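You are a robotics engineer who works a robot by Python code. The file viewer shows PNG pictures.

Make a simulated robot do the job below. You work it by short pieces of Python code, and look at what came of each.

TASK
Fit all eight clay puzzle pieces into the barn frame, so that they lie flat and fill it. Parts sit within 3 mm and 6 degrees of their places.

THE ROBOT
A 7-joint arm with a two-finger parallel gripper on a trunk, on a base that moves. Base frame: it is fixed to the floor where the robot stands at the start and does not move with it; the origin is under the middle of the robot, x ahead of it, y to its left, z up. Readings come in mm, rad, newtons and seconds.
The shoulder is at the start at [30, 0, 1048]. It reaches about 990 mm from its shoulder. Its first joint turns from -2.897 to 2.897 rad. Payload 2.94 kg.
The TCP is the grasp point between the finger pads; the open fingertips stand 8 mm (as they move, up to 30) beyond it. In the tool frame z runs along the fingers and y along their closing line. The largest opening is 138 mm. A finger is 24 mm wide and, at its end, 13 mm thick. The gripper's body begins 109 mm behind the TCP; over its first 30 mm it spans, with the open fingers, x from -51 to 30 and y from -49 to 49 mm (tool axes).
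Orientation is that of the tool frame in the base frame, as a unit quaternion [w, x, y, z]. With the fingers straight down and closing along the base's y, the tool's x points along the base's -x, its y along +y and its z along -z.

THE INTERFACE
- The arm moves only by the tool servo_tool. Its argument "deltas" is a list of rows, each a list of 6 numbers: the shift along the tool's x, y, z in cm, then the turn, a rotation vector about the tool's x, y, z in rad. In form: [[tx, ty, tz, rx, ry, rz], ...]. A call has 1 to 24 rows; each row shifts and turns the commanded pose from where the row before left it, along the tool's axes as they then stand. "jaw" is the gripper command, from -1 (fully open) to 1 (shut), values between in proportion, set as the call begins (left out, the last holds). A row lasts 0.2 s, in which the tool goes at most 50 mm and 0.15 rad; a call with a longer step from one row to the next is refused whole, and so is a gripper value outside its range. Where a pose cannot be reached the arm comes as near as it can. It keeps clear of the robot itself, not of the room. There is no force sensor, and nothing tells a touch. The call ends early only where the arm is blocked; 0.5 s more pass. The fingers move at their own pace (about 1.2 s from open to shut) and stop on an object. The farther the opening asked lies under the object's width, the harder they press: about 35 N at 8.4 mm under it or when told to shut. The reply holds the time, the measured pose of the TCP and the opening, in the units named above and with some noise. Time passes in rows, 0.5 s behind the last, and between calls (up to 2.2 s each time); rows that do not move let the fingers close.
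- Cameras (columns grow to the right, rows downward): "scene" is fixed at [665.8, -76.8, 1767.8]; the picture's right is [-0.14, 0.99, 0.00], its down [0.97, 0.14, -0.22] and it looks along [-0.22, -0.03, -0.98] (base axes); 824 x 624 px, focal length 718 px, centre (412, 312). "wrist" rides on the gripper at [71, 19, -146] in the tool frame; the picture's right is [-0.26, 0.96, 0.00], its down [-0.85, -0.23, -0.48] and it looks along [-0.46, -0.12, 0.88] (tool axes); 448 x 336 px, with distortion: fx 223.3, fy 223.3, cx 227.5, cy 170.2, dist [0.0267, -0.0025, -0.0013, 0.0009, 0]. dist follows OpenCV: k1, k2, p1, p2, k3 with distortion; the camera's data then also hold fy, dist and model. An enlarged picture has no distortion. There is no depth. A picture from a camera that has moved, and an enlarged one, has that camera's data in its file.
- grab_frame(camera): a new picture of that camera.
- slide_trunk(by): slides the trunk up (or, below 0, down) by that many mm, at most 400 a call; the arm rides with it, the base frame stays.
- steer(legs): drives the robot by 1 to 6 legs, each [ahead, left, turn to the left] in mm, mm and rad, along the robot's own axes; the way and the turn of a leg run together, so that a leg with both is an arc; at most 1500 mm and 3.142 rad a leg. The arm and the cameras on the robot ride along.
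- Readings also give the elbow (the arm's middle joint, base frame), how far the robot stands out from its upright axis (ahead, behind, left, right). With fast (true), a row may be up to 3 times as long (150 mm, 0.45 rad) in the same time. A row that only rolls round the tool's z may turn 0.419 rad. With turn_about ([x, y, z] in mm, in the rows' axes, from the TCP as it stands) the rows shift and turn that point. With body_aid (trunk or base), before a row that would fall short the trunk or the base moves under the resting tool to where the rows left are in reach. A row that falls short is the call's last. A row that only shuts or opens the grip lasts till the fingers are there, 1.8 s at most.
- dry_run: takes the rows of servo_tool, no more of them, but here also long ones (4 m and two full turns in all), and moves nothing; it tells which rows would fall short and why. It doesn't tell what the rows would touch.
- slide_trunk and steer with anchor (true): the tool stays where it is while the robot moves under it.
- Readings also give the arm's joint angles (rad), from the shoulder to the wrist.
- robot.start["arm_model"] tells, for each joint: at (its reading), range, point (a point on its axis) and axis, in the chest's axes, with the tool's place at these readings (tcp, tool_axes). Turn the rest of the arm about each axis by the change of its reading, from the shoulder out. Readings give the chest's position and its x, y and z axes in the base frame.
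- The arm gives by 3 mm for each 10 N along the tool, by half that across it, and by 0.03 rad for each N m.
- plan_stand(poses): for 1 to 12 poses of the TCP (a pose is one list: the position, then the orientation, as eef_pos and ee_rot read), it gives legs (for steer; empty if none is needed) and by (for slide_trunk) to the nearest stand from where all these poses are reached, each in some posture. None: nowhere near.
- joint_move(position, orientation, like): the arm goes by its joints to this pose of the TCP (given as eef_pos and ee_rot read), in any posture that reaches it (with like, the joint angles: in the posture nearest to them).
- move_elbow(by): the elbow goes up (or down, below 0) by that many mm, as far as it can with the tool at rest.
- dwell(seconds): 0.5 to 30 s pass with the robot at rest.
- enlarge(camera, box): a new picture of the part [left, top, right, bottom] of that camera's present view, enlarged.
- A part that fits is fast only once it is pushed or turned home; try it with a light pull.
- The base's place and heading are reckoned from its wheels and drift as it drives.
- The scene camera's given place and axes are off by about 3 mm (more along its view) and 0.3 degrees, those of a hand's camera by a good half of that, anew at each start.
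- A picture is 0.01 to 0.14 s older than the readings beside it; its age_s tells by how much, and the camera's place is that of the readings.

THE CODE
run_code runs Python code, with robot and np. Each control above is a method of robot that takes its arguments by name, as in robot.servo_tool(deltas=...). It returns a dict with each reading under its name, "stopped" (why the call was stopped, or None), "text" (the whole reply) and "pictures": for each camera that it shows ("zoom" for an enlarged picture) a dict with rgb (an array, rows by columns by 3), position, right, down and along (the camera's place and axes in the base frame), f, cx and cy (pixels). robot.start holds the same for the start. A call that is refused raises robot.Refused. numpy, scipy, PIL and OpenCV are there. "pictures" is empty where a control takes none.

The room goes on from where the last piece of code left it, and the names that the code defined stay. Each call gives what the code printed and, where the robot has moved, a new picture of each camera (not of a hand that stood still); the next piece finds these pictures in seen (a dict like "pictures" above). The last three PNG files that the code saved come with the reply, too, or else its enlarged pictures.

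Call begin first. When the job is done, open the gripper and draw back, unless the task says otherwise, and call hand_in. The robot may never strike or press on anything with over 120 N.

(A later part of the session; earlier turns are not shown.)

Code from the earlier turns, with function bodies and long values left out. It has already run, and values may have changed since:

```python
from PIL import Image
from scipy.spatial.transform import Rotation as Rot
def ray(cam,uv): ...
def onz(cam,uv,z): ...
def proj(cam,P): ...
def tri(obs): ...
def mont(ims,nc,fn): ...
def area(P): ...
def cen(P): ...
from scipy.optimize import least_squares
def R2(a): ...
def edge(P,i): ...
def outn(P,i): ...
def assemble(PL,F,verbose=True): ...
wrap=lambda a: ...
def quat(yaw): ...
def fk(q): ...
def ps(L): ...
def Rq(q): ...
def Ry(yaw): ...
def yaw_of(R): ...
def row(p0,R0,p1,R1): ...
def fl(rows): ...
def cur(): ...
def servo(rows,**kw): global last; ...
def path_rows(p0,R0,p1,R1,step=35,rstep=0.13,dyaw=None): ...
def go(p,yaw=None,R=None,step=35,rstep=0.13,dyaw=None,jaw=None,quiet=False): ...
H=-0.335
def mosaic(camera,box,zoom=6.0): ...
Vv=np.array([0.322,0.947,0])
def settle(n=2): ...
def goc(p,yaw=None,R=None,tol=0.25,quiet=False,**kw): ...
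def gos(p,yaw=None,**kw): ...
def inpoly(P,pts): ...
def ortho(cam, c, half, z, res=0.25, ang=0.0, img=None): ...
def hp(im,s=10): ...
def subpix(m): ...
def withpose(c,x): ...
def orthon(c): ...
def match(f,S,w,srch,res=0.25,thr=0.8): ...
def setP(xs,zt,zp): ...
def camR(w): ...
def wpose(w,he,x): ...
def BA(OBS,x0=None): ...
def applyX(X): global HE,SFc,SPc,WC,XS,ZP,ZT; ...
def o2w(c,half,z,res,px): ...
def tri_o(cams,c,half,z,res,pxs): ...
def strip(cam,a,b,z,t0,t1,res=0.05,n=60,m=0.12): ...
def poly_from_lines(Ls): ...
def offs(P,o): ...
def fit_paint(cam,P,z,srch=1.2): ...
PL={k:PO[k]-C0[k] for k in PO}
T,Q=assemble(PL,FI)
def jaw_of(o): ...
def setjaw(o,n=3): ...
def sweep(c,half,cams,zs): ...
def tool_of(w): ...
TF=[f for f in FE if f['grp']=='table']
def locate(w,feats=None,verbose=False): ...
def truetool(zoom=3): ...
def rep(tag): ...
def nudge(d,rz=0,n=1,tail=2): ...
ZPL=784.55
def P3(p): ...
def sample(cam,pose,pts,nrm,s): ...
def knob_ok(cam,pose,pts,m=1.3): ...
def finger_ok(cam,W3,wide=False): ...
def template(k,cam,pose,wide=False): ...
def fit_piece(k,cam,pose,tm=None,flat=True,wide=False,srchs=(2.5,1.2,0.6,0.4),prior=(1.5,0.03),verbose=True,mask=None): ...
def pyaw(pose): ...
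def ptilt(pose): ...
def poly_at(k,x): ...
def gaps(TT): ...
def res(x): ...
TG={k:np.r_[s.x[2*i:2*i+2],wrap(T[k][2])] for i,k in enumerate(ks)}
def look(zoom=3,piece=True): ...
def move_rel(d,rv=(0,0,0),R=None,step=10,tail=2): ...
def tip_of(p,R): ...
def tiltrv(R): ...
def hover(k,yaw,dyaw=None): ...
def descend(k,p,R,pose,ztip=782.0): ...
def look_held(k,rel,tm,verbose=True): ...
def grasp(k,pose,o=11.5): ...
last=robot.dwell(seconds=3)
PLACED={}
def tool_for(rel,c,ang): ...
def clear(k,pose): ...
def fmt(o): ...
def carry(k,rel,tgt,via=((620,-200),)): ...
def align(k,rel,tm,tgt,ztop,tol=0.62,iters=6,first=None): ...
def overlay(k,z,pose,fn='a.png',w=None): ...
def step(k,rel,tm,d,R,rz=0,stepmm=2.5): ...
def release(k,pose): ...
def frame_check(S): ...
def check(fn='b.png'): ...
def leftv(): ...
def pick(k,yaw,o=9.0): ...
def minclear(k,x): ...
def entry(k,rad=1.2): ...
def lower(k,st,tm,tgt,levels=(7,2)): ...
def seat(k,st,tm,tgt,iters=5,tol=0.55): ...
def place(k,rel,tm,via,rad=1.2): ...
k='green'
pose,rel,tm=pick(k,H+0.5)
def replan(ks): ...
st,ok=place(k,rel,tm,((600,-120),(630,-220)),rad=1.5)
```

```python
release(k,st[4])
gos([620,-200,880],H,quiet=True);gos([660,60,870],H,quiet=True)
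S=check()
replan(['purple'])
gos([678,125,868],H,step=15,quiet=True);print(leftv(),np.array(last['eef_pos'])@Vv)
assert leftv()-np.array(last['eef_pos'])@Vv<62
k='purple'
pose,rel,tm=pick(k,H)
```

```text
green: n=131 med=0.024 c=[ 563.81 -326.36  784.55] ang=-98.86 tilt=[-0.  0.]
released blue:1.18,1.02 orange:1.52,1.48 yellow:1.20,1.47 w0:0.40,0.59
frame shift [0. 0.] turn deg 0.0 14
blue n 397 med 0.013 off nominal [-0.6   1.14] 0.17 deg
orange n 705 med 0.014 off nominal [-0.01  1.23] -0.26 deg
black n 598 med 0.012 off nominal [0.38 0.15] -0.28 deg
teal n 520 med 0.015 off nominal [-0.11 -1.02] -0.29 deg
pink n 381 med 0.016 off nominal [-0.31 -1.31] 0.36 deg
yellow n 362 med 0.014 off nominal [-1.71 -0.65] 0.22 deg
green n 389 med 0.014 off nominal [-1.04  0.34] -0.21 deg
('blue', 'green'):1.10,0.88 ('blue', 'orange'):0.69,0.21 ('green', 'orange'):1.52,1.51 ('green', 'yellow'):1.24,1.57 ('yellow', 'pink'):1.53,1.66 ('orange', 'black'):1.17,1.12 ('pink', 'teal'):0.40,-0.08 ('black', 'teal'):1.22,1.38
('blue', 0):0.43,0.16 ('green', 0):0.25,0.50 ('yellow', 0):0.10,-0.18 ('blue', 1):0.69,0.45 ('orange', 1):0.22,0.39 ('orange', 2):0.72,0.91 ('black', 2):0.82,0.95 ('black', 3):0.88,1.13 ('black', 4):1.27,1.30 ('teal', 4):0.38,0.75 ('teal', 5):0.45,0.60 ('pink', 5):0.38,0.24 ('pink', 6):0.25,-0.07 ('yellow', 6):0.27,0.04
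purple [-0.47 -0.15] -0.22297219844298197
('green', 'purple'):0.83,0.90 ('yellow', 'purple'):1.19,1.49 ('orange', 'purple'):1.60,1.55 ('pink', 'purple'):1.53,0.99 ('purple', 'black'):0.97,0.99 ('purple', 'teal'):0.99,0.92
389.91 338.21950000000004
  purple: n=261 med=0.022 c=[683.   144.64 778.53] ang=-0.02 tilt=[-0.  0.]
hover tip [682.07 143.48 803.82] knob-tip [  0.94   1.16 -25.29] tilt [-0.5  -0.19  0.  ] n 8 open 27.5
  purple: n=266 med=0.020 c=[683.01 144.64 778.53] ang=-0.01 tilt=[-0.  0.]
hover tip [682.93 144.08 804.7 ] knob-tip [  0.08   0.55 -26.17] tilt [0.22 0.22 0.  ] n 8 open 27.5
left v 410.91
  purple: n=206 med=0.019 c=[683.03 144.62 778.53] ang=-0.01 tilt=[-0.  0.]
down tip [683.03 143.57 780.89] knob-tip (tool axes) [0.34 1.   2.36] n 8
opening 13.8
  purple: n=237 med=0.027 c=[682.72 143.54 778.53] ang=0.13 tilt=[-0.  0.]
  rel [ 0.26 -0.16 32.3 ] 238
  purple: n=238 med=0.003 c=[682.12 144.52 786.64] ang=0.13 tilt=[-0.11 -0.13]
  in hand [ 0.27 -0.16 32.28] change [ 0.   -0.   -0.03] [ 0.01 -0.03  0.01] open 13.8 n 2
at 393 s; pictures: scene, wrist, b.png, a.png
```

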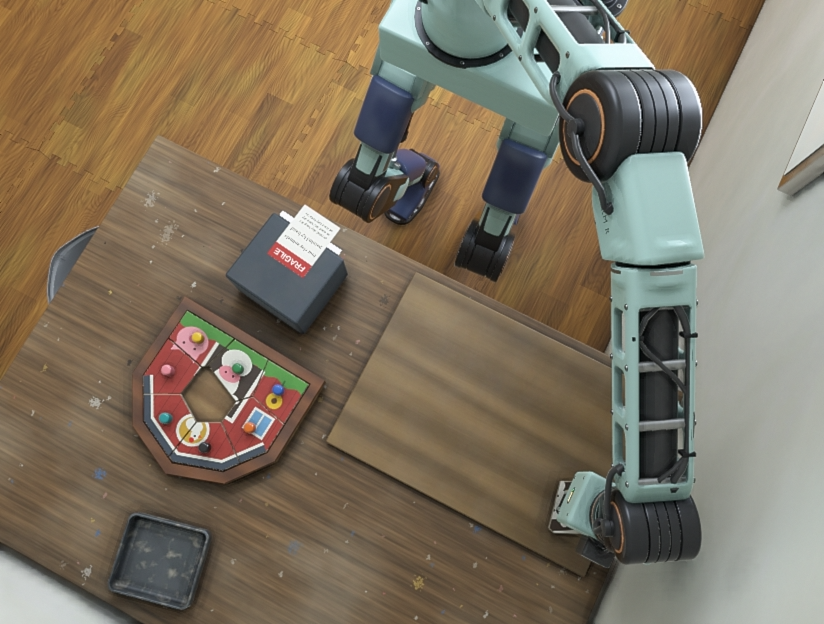

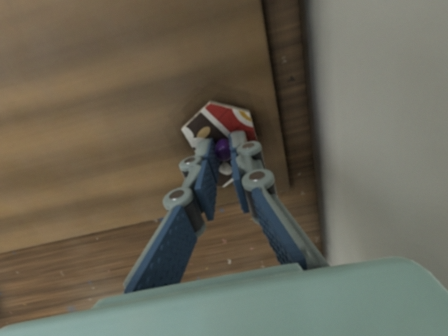

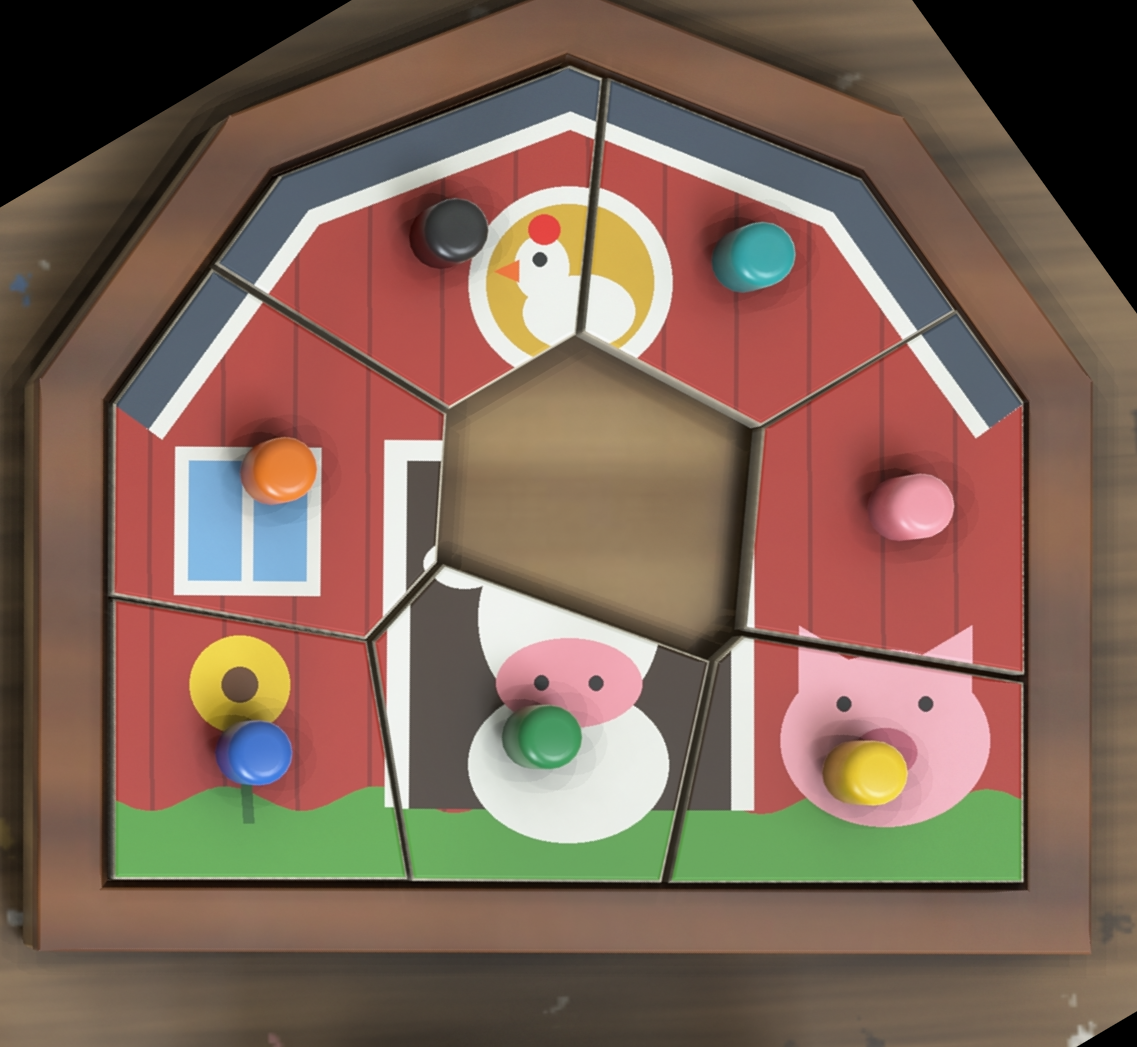

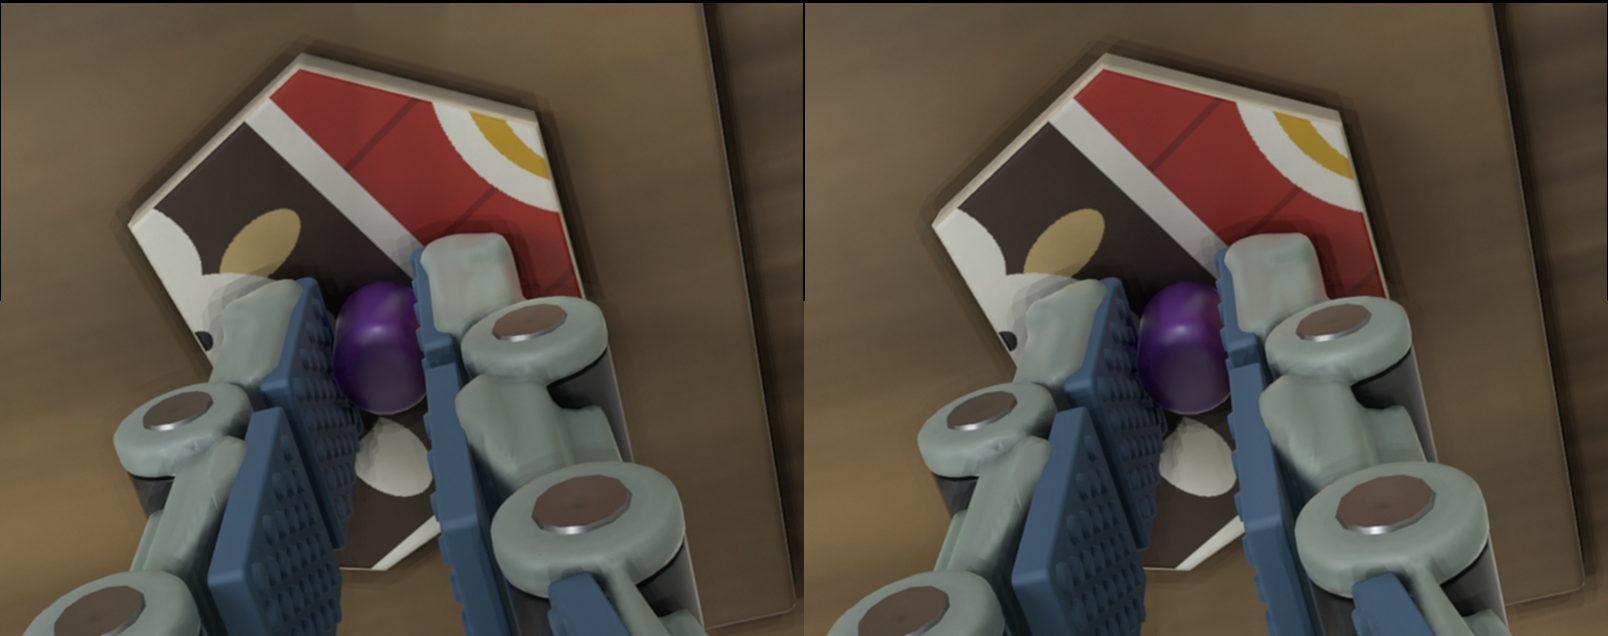

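```python
carry(k,rel,TG[k],via=((650,0),(630,-220)))
st=align(k,rel,tm,TG[k],ZPL+12,tol=0.55)
p,R,w,z,pose,rel=st
print('with the scene template');fit_piece(k,z,pose,flat=False,prior=(1.5,0.004))
for kk in PLACED:
    msk=lambda W3:inpoly(proj(w,pose[0]+pose[1].apply(P3(offs(PL[k],5)))),proj(w,W3))<0
    try:
        q=fit_piece(kk,w,(np.r_[PLACED[kk][:2],ZPL],Rot.from_euler('z',PLACED[kk][2])),verbose=False,srchs=(1,0.5),mask=msk)
        print(kk,fit_piece.n,q[0][:2]-PLACED[kk][:2])
    except Exception as e: print(kk,e)
Image.fromarray(z['rgb']).save('b.png')
```

```text
carried [606.3, -361.9, 853.5] 13.8 [-0.279, 0.986, -0.806, 1.225, 0.698, 1.215, 1.627]
  purple: n=221 med=0.008 c=[ 605.94 -360.67  798.81] ang=-123.95 tilt=[0.28 0.08]
  in hand [ 0.28 -0.17 32.23] change [ 0.01 -0.01 -0.05] [ 0.15 -0.04  0.06] open 13.8 n 28
  err grid [ 0.54 -0.83 -2.26] ang 0.07 |  green:-0.13,-0.13 yellow:0.82,1.10 orange:1.26,1.16 pink:1.90,1.31 black:1.50,1.56 teal:1.96,1.94
  purple: n=220 med=0.008 c=[ 607.16 -362.12  797.18] ang=-123.94 tilt=[0.23 0.07]
  in hand [ 0.28 -0.17 32.22] change [ 0.    0.   -0.02] [-0.04 -0.02 -0.01] open 13.8 n 28
  err grid [-0.43  0.79 -0.63] ang 0.06 |  green:1.74,1.75 yellow:1.49,1.77 orange:2.01,1.92 pink:1.19,0.61 black:0.51,0.55 teal:0.07,0.05
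  purple: n=221 med=0.008 c=[ 606.14 -362.19  798.05] ang=-123.94 tilt=[0.26 0.1 ]
  in hand [ 0.28 -0.17 32.23] change [-0.   -0.    0.01] [ 0.04 -0.    0.  ] open 13.8 n 28
  err grid [ 0.59  0.69 -1.5 ] ang 0.06 |  green:1.04,1.05 yellow:0.50,0.79 orange:2.53,2.43 pink:0.65,0.06 black:1.52,1.57 teal:0.66,0.64
  purple: n=221 med=0.009 c=[ 606.9  -360.16  796.82] ang=-123.96 tilt=[0.32 0.07]
  in hand [ 0.28 -0.17 32.23] change [0. 0. 0.] [0.01 0.05 0.01] open 13.8 n 28
  err grid [-0.49 -1.19 -0.27] ang 0.08 |  green:0.24,0.22 yellow:1.89,2.17 orange:0.37,0.27 pink:2.81,2.21 black:0.48,0.54 teal:1.74,1.73
  purple: n=225 med=0.008 c=[ 607.26 -361.61  796.7 ] ang=-123.96 tilt=[0.26 0.1 ]
  in hand [ 0.28 -0.17 32.21] change [ 0.    0.   -0.02] [-0.01 -0.05 -0.  ] open 13.8 n 27
  err grid [-0.61  0.31 -0.15] ang 0.08 |  green:1.49,1.48 yellow:1.75,2.03 orange:1.52,1.42 pink:1.69,1.09 black:0.33,0.39 teal:0.38,0.37
  purple: n=221 med=0.008 c=[ 606.27 -361.73  796.45] ang=-123.95 tilt=[0.25 0.07]
  in hand [ 0.28 -0.17 32.22] change [-0.    0.    0.01] [-0.01  0.01 -0.  ] open 13.8 n 27
  err grid [0.39 0.26 0.1 ] ang 0.07 |  green:0.83,0.82 yellow:0.77,1.06 orange:2.06,1.96 pink:1.12,0.53 black:1.33,1.39 teal:0.94,0.92
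with the scene template
  purple: n=227 med=0.023 c=[ 606.35 -361.7   796.83] ang=-124.01 tilt=[0.3  0.29]
blue 325 [ 0.01 -0.  ]
orange 673 [-0.01  0.01]
black 638 [0.   0.02]
teal 450 [0.01 0.01]
pink 125 [-0.  0.]
numpy/_core/fromnumeric.py:3860: RuntimeWarning: Mean of empty slice.
  return _methods._mean(a, axis=axis, dtype=dtype,
numpy/_core/_methods.py:144: RuntimeWarning: invalid value encountered in scalar divide
  ret = ret.dtype.type(ret / rcount)
yellow 0 [0. 0.]
green 155 [-0.03  0.  ]
at 414 s; pictures: scene, wrist, b.png
```

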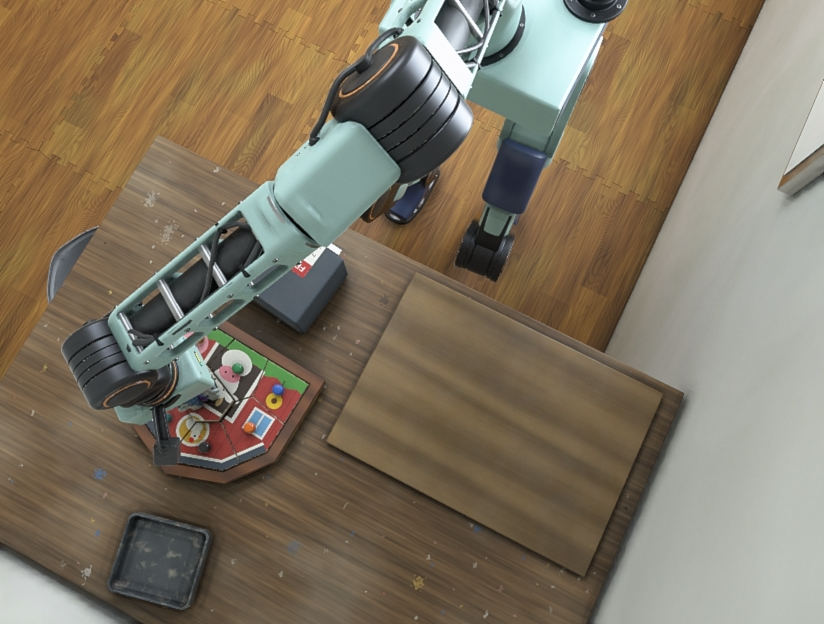

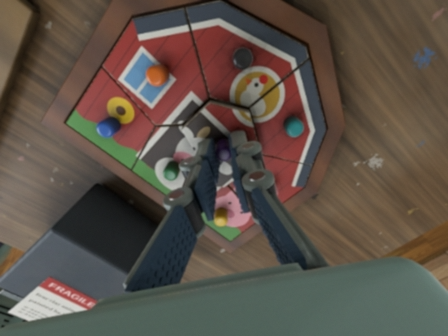

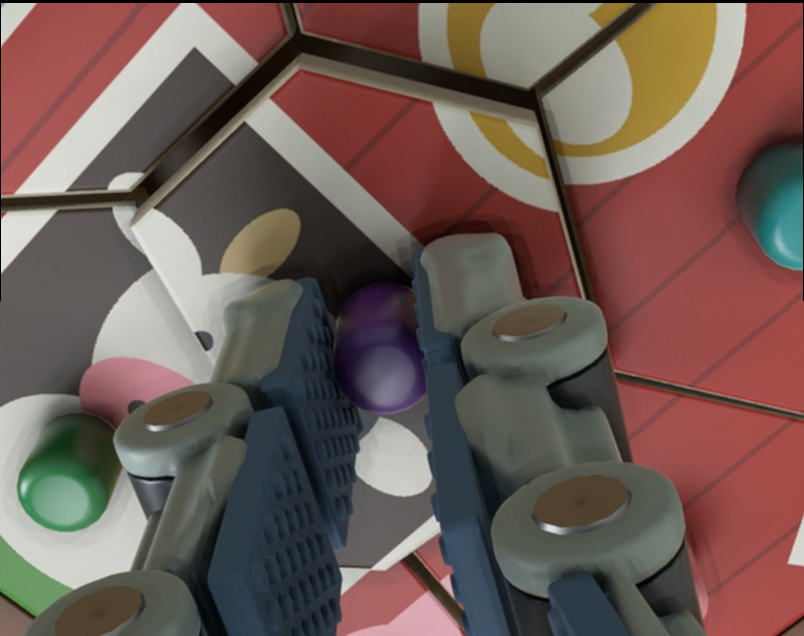

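```python
st,ok=lower(k,st,tm,TG[k],levels=(8.5,6,3))
if ok: st,ok=seat(k,st,tm,TG[k],tol=0.9,iters=3)
print(ok);Image.fromarray(st[3]['rgb']).save('b.png')
```

```text
purple: n=223 med=0.007 c=[ 607.32 -361.76  793.37] ang=-123.95 tilt=[0.23 0.09]
  in hand [ 0.29 -0.17 32.2 ] change [ 0.    0.   -0.01] [-0.03 -0.   -0.  ] open 13.8 n 26
  to target (grid) [-0.65  0.47 -8.82] ang 0.07 | green:1.63,1.63 yellow:1.76,2.04 orange:1.63,1.53 pink:1.59,0.99 black:0.29,0.35 teal:0.23,0.22
  purple: n=221 med=0.008 c=[ 606.32 -362.09  789.52] ang=-123.96 tilt=[0.23 0.11]
  in hand [ 0.29 -0.17 32.2 ] change [ 0. -0. -0.] [ 0.02 -0.02  0.  ] open 13.8 n 24
  to target (grid) [ 0.4   0.63 -4.97] ang 0.08 | green:1.12,1.11 yellow:0.70,0.98 orange:2.37,2.27 pink:0.83,0.22 black:1.33,1.39 teal:0.62,0.61
  purple: n=220 med=0.008 c=[ 606.18 -361.22  787.98] ang=-123.97 tilt=[0.28 0.1 ]
  in hand [ 0.28 -0.18 32.23] change [-0.   -0.    0.03] [0.02 0.05 0.01] open 13.8 n 24
  to target (grid) [ 0.4  -0.26 -3.43] ang 0.09 | green:0.42,0.40 yellow:0.85,1.14 orange:1.65,1.54 pink:1.53,0.93 black:1.35,1.41 teal:1.38,1.38
  purple: n=196 med=0.006 c=[ 606.17 -361.27  784.52] ang=-123.97 tilt=[0.28 0.08]
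  in hand [ 0.28 -0.17 32.24] change [-0.    0.    0.01] [-0.01  0.02 -0.  ] open 13.8 n 24
  to target (grid) [ 0.41 -0.21  0.03] ang 0.09 | green:0.45,0.43 yellow:0.84,1.12 orange:1.69,1.59 pink:1.49,0.88 black:1.36,1.42 teal:1.35,1.35
True
at 420 s; pictures: scene, wrist, b.png
```

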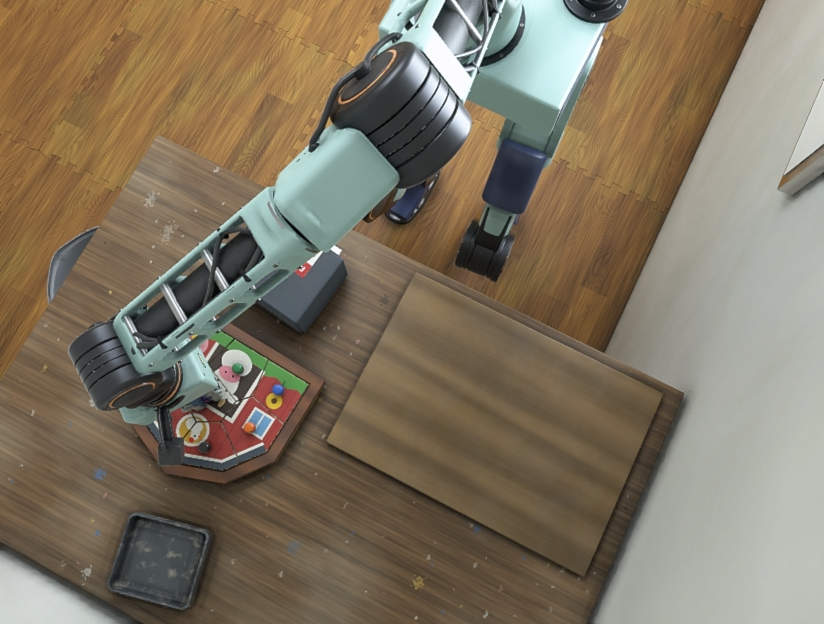

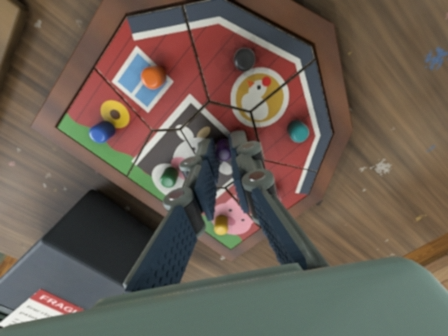

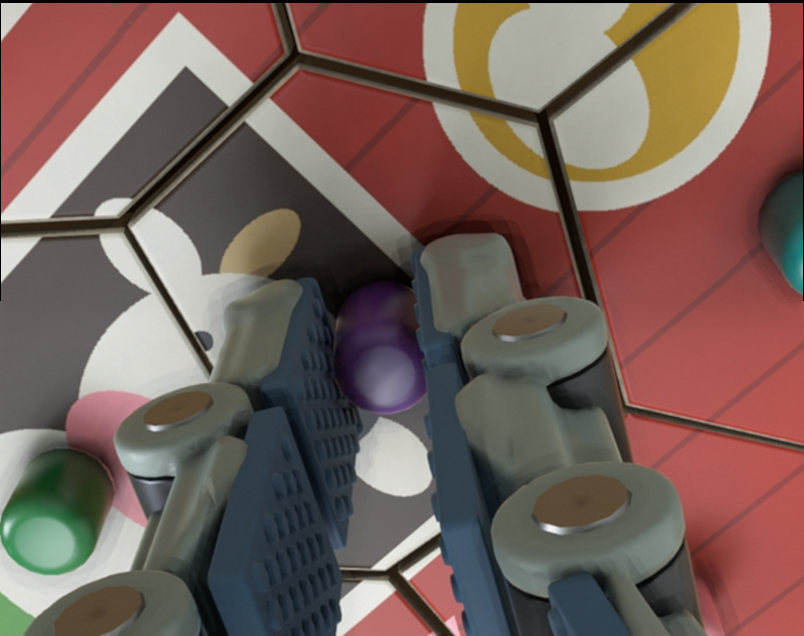

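```python
release(k,st[4])
gos([610,-340,930],H-1.0,quiet=True);gos([600,-340,930],H,quiet=True)
setjaw(138,6)
wF=locate(mosaic('wrist',[0,0,448,214],4),TF)
gos([560,-150,1000],H,quiet=True);gos([430,-20,1010],H)
last=robot.dwell(seconds=2)
S=check()
for kk in PLACED:
    ps_=(np.r_[PLACED[kk][:2],ZPL],Rot.from_euler('z',PLACED[kk][2]))
    w2=dict(wF);w2['kind']='x'
    a=fit_piece(kk,w2,ps_,verbose=False,srchs=(1,0.5));n=fit_piece.n
    b=fit_piece(kk,w2,ps_,flat=False,verbose=False,srchs=(1,0.5))
    P,_=tri([(w2,proj(w2,a[0])[0]),(S,proj(S,ps_[0])[0])])
    print(kk,n,'top z %.2f'%P[2],'tilt',ptilt(b),'off %.2f mm'%np.linalg.norm(PLACED[kk][:2]-T[kk][:2]),'worst corner %.2f'%np.linalg.norm(poly_at(kk,PLACED[kk])-poly_at(kk,T[kk]),axis=1).max())
Image.fromarray(wF['rgb']).save('a.png');print(last['text'])
```

```text
purple: n=179 med=0.024 c=[ 606.33 -361.27  784.55] ang=-124.18 tilt=[-0.  0.]
released green:0.68,0.43 yellow:1.01,1.27 orange:1.68,1.45 pink:1.67,0.90 black:1.12,1.30 teal:1.16,1.32
at [ 430.6  -20.9 1009.6] err [ 0.6 -0.9 -0.4] rot err deg [ 0.07 -0.25  0.08] open 137.5 q [-0.78, 0.024, -0.293, 2.009, 0.01, 1.103, 0.483]
frame shift [0. 0.] turn deg 0.0 14
blue n 398 med 0.013 off nominal [-0.6   1.14] 0.17 deg
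orange n 699 med 0.014 off nominal [-0.01  1.23] -0.26 deg
black n 600 med 0.012 off nominal [0.38 0.15] -0.28 deg
teal n 517 med 0.015 off nominal [-0.11 -1.02] -0.29 deg
pink n 365 med 0.017 off nominal [-0.33 -1.34] 0.31 deg
yellow n 361 med 0.014 off nominal [-1.71 -0.65] 0.22 deg
green n 380 med 0.013 off nominal [-1.04  0.34] -0.21 deg
purple n 458 med 0.017 off nominal [-0.77  0.17] -0.55 deg
('blue', 'green'):1.09,0.88 ('blue', 'orange'):0.69,0.21 ('green', 'orange'):1.52,1.51 ('green', 'purple'):0.55,0.27 ('green', 'yellow'):1.24,1.57 ('yellow', 'purple'):1.04,1.29 ('yellow', 'pink'):1.56,1.63 ('orange', 'black'):1.17,1.12 ('orange', 'purple'):1.55,1.30 ('pink', 'teal'):0.40,-0.03 ('pink', 'purple'):1.82,1.07 ('purple', 'black'):1.12,1.32 ('purple', 'teal'):1.31,1.49 ('black', 'teal'):1.23,1.38
('blue', 0):0.43,0.16 ('green', 0):0.25,0.50 ('yellow', 0):0.10,-0.18 ('blue', 1):0.69,0.45 ('orange', 1):0.22,0.39 ('orange', 2):0.72,0.91 ('black', 2):0.82,0.95 ('black', 3):0.88,1.13 ('black', 4):1.26,1.30 ('teal', 4):0.38,0.75 ('teal', 5):0.45,0.60 ('pink', 5):0.33,0.22 ('pink', 6):0.20,-0.06 ('yellow', 6):0.27,0.04
blue 379 top z 784.62 tilt [-0.02  0.02] off 1.29 mm worst corner 1.42
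orange 676 top z 784.60 tilt [-0.18 -0.03] off 1.23 mm worst corner 1.42
black 539 top z 784.60 tilt [ 0.08 -0.03] off 0.41 mm worst corner 0.62
teal 469 top z 784.61 tilt [-0.1  -0.23] off 1.03 mm worst corner 1.27
pink 330 top z 784.67 tilt [-0.48 -0.2 ] off 1.38 mm worst corner 1.60
yellow 324 top z 784.75 tilt [-0.28  0.  ] off 1.83 mm worst corner 2.01
green 391 top z 784.61 tilt [0.13 0.46] off 1.09 mm worst corner 1.24
purple 469 top z 784.67 tilt [0.22 0.14] off 0.79 mm worst corner 1.14
time_s: 438.0
eef_pos: [430.8, -20.1, 1007.3]
ee_rot: [0.001, 0.166, 0.986, 0.003]
opening: 137.5
joint angles: [-0.778, 0.028, -0.295, 2.009, 0.014, 1.105, 0.476]
elbow: [105.8, -69.3, 1403.5]
trunk travel left (down, up): [-268.0, 185.0]
robot x, y, heading: [35.7, -68.2, -0.335]
stands out: [409.0, 283.0, 283.0, 283.0]
chest position: [33.3, -69.6, 1046.8]
chest axes: [[0.9449, -0.3273, 0.0], [0.3273, 0.9449, 0.0], [0.0, 0.0, 1.0]]
at 438 s; pictures: scene, wrist, b.png, a.png
```

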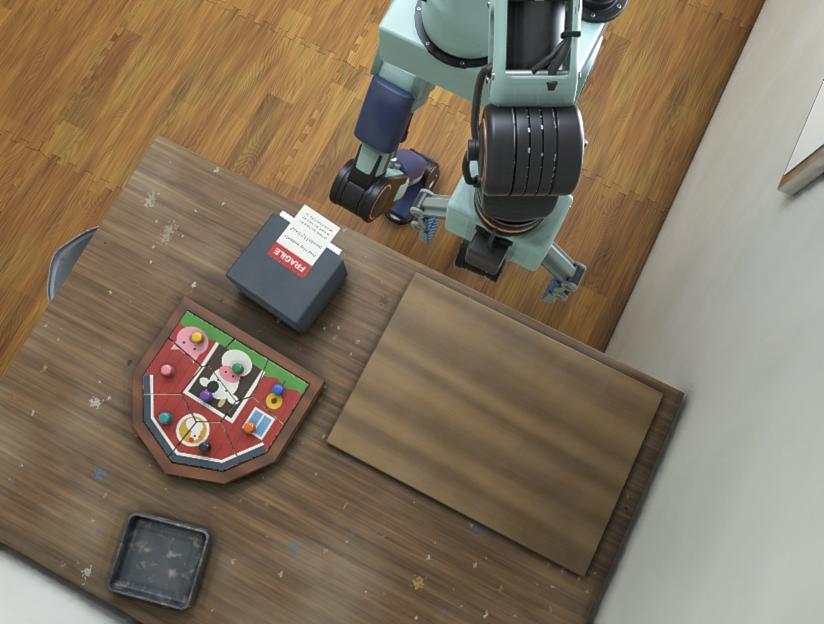

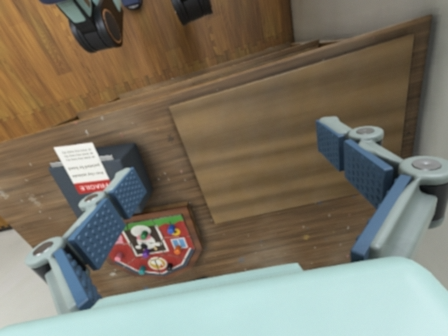

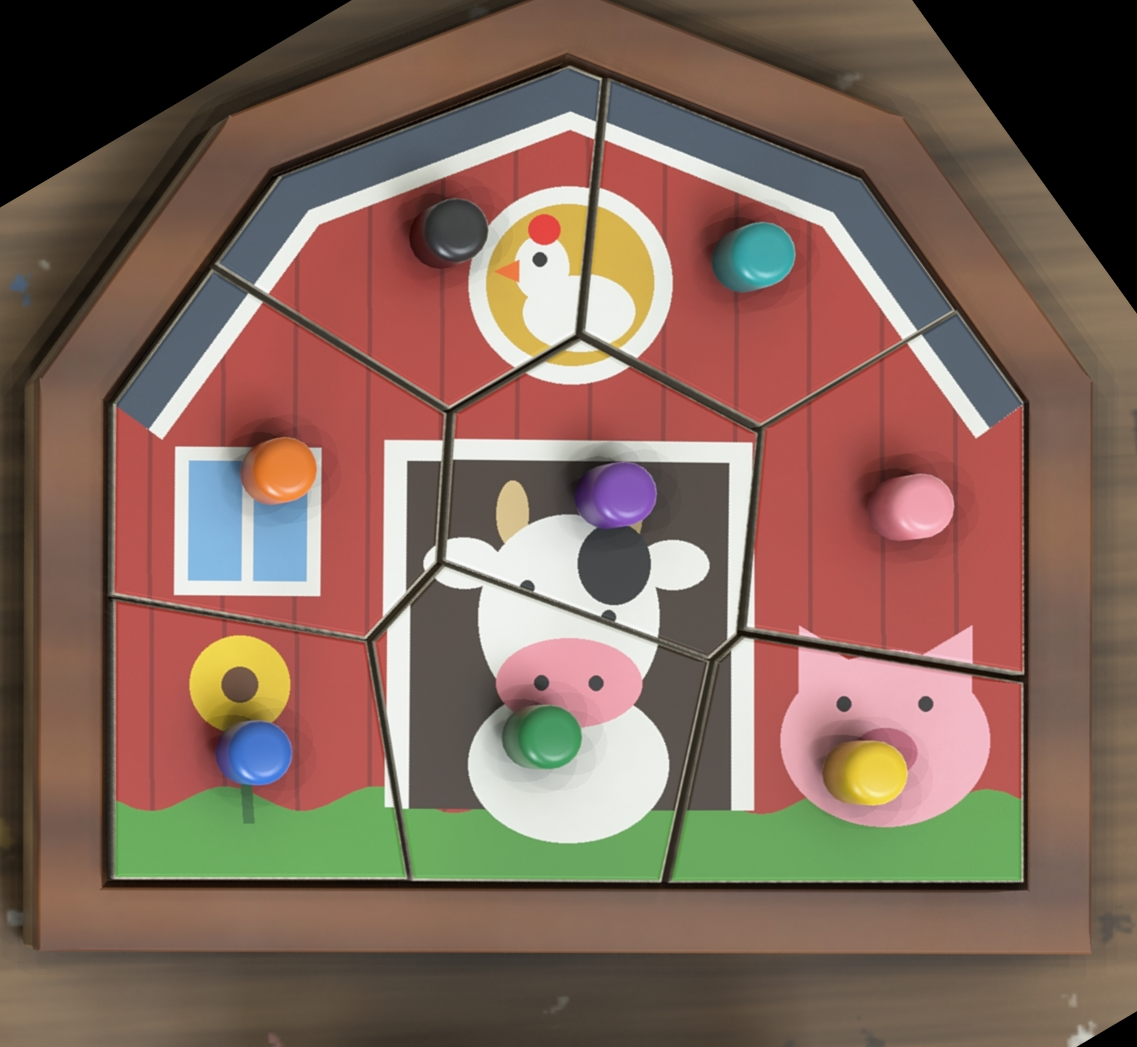

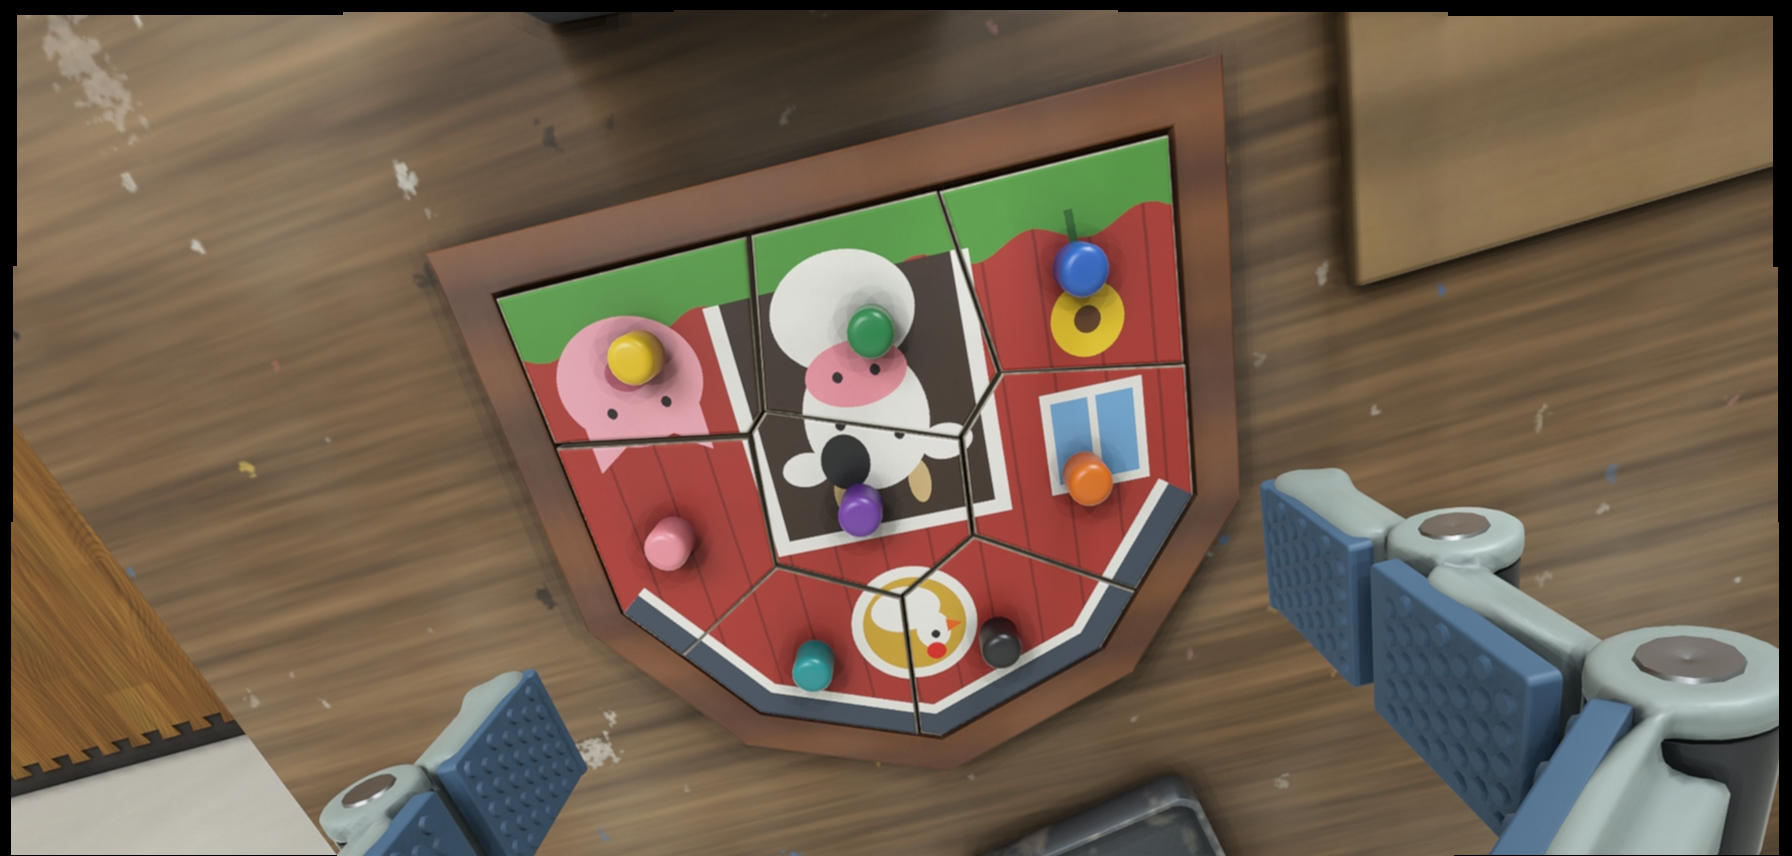

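Request:
hand_in()

```text
Handed in.
```

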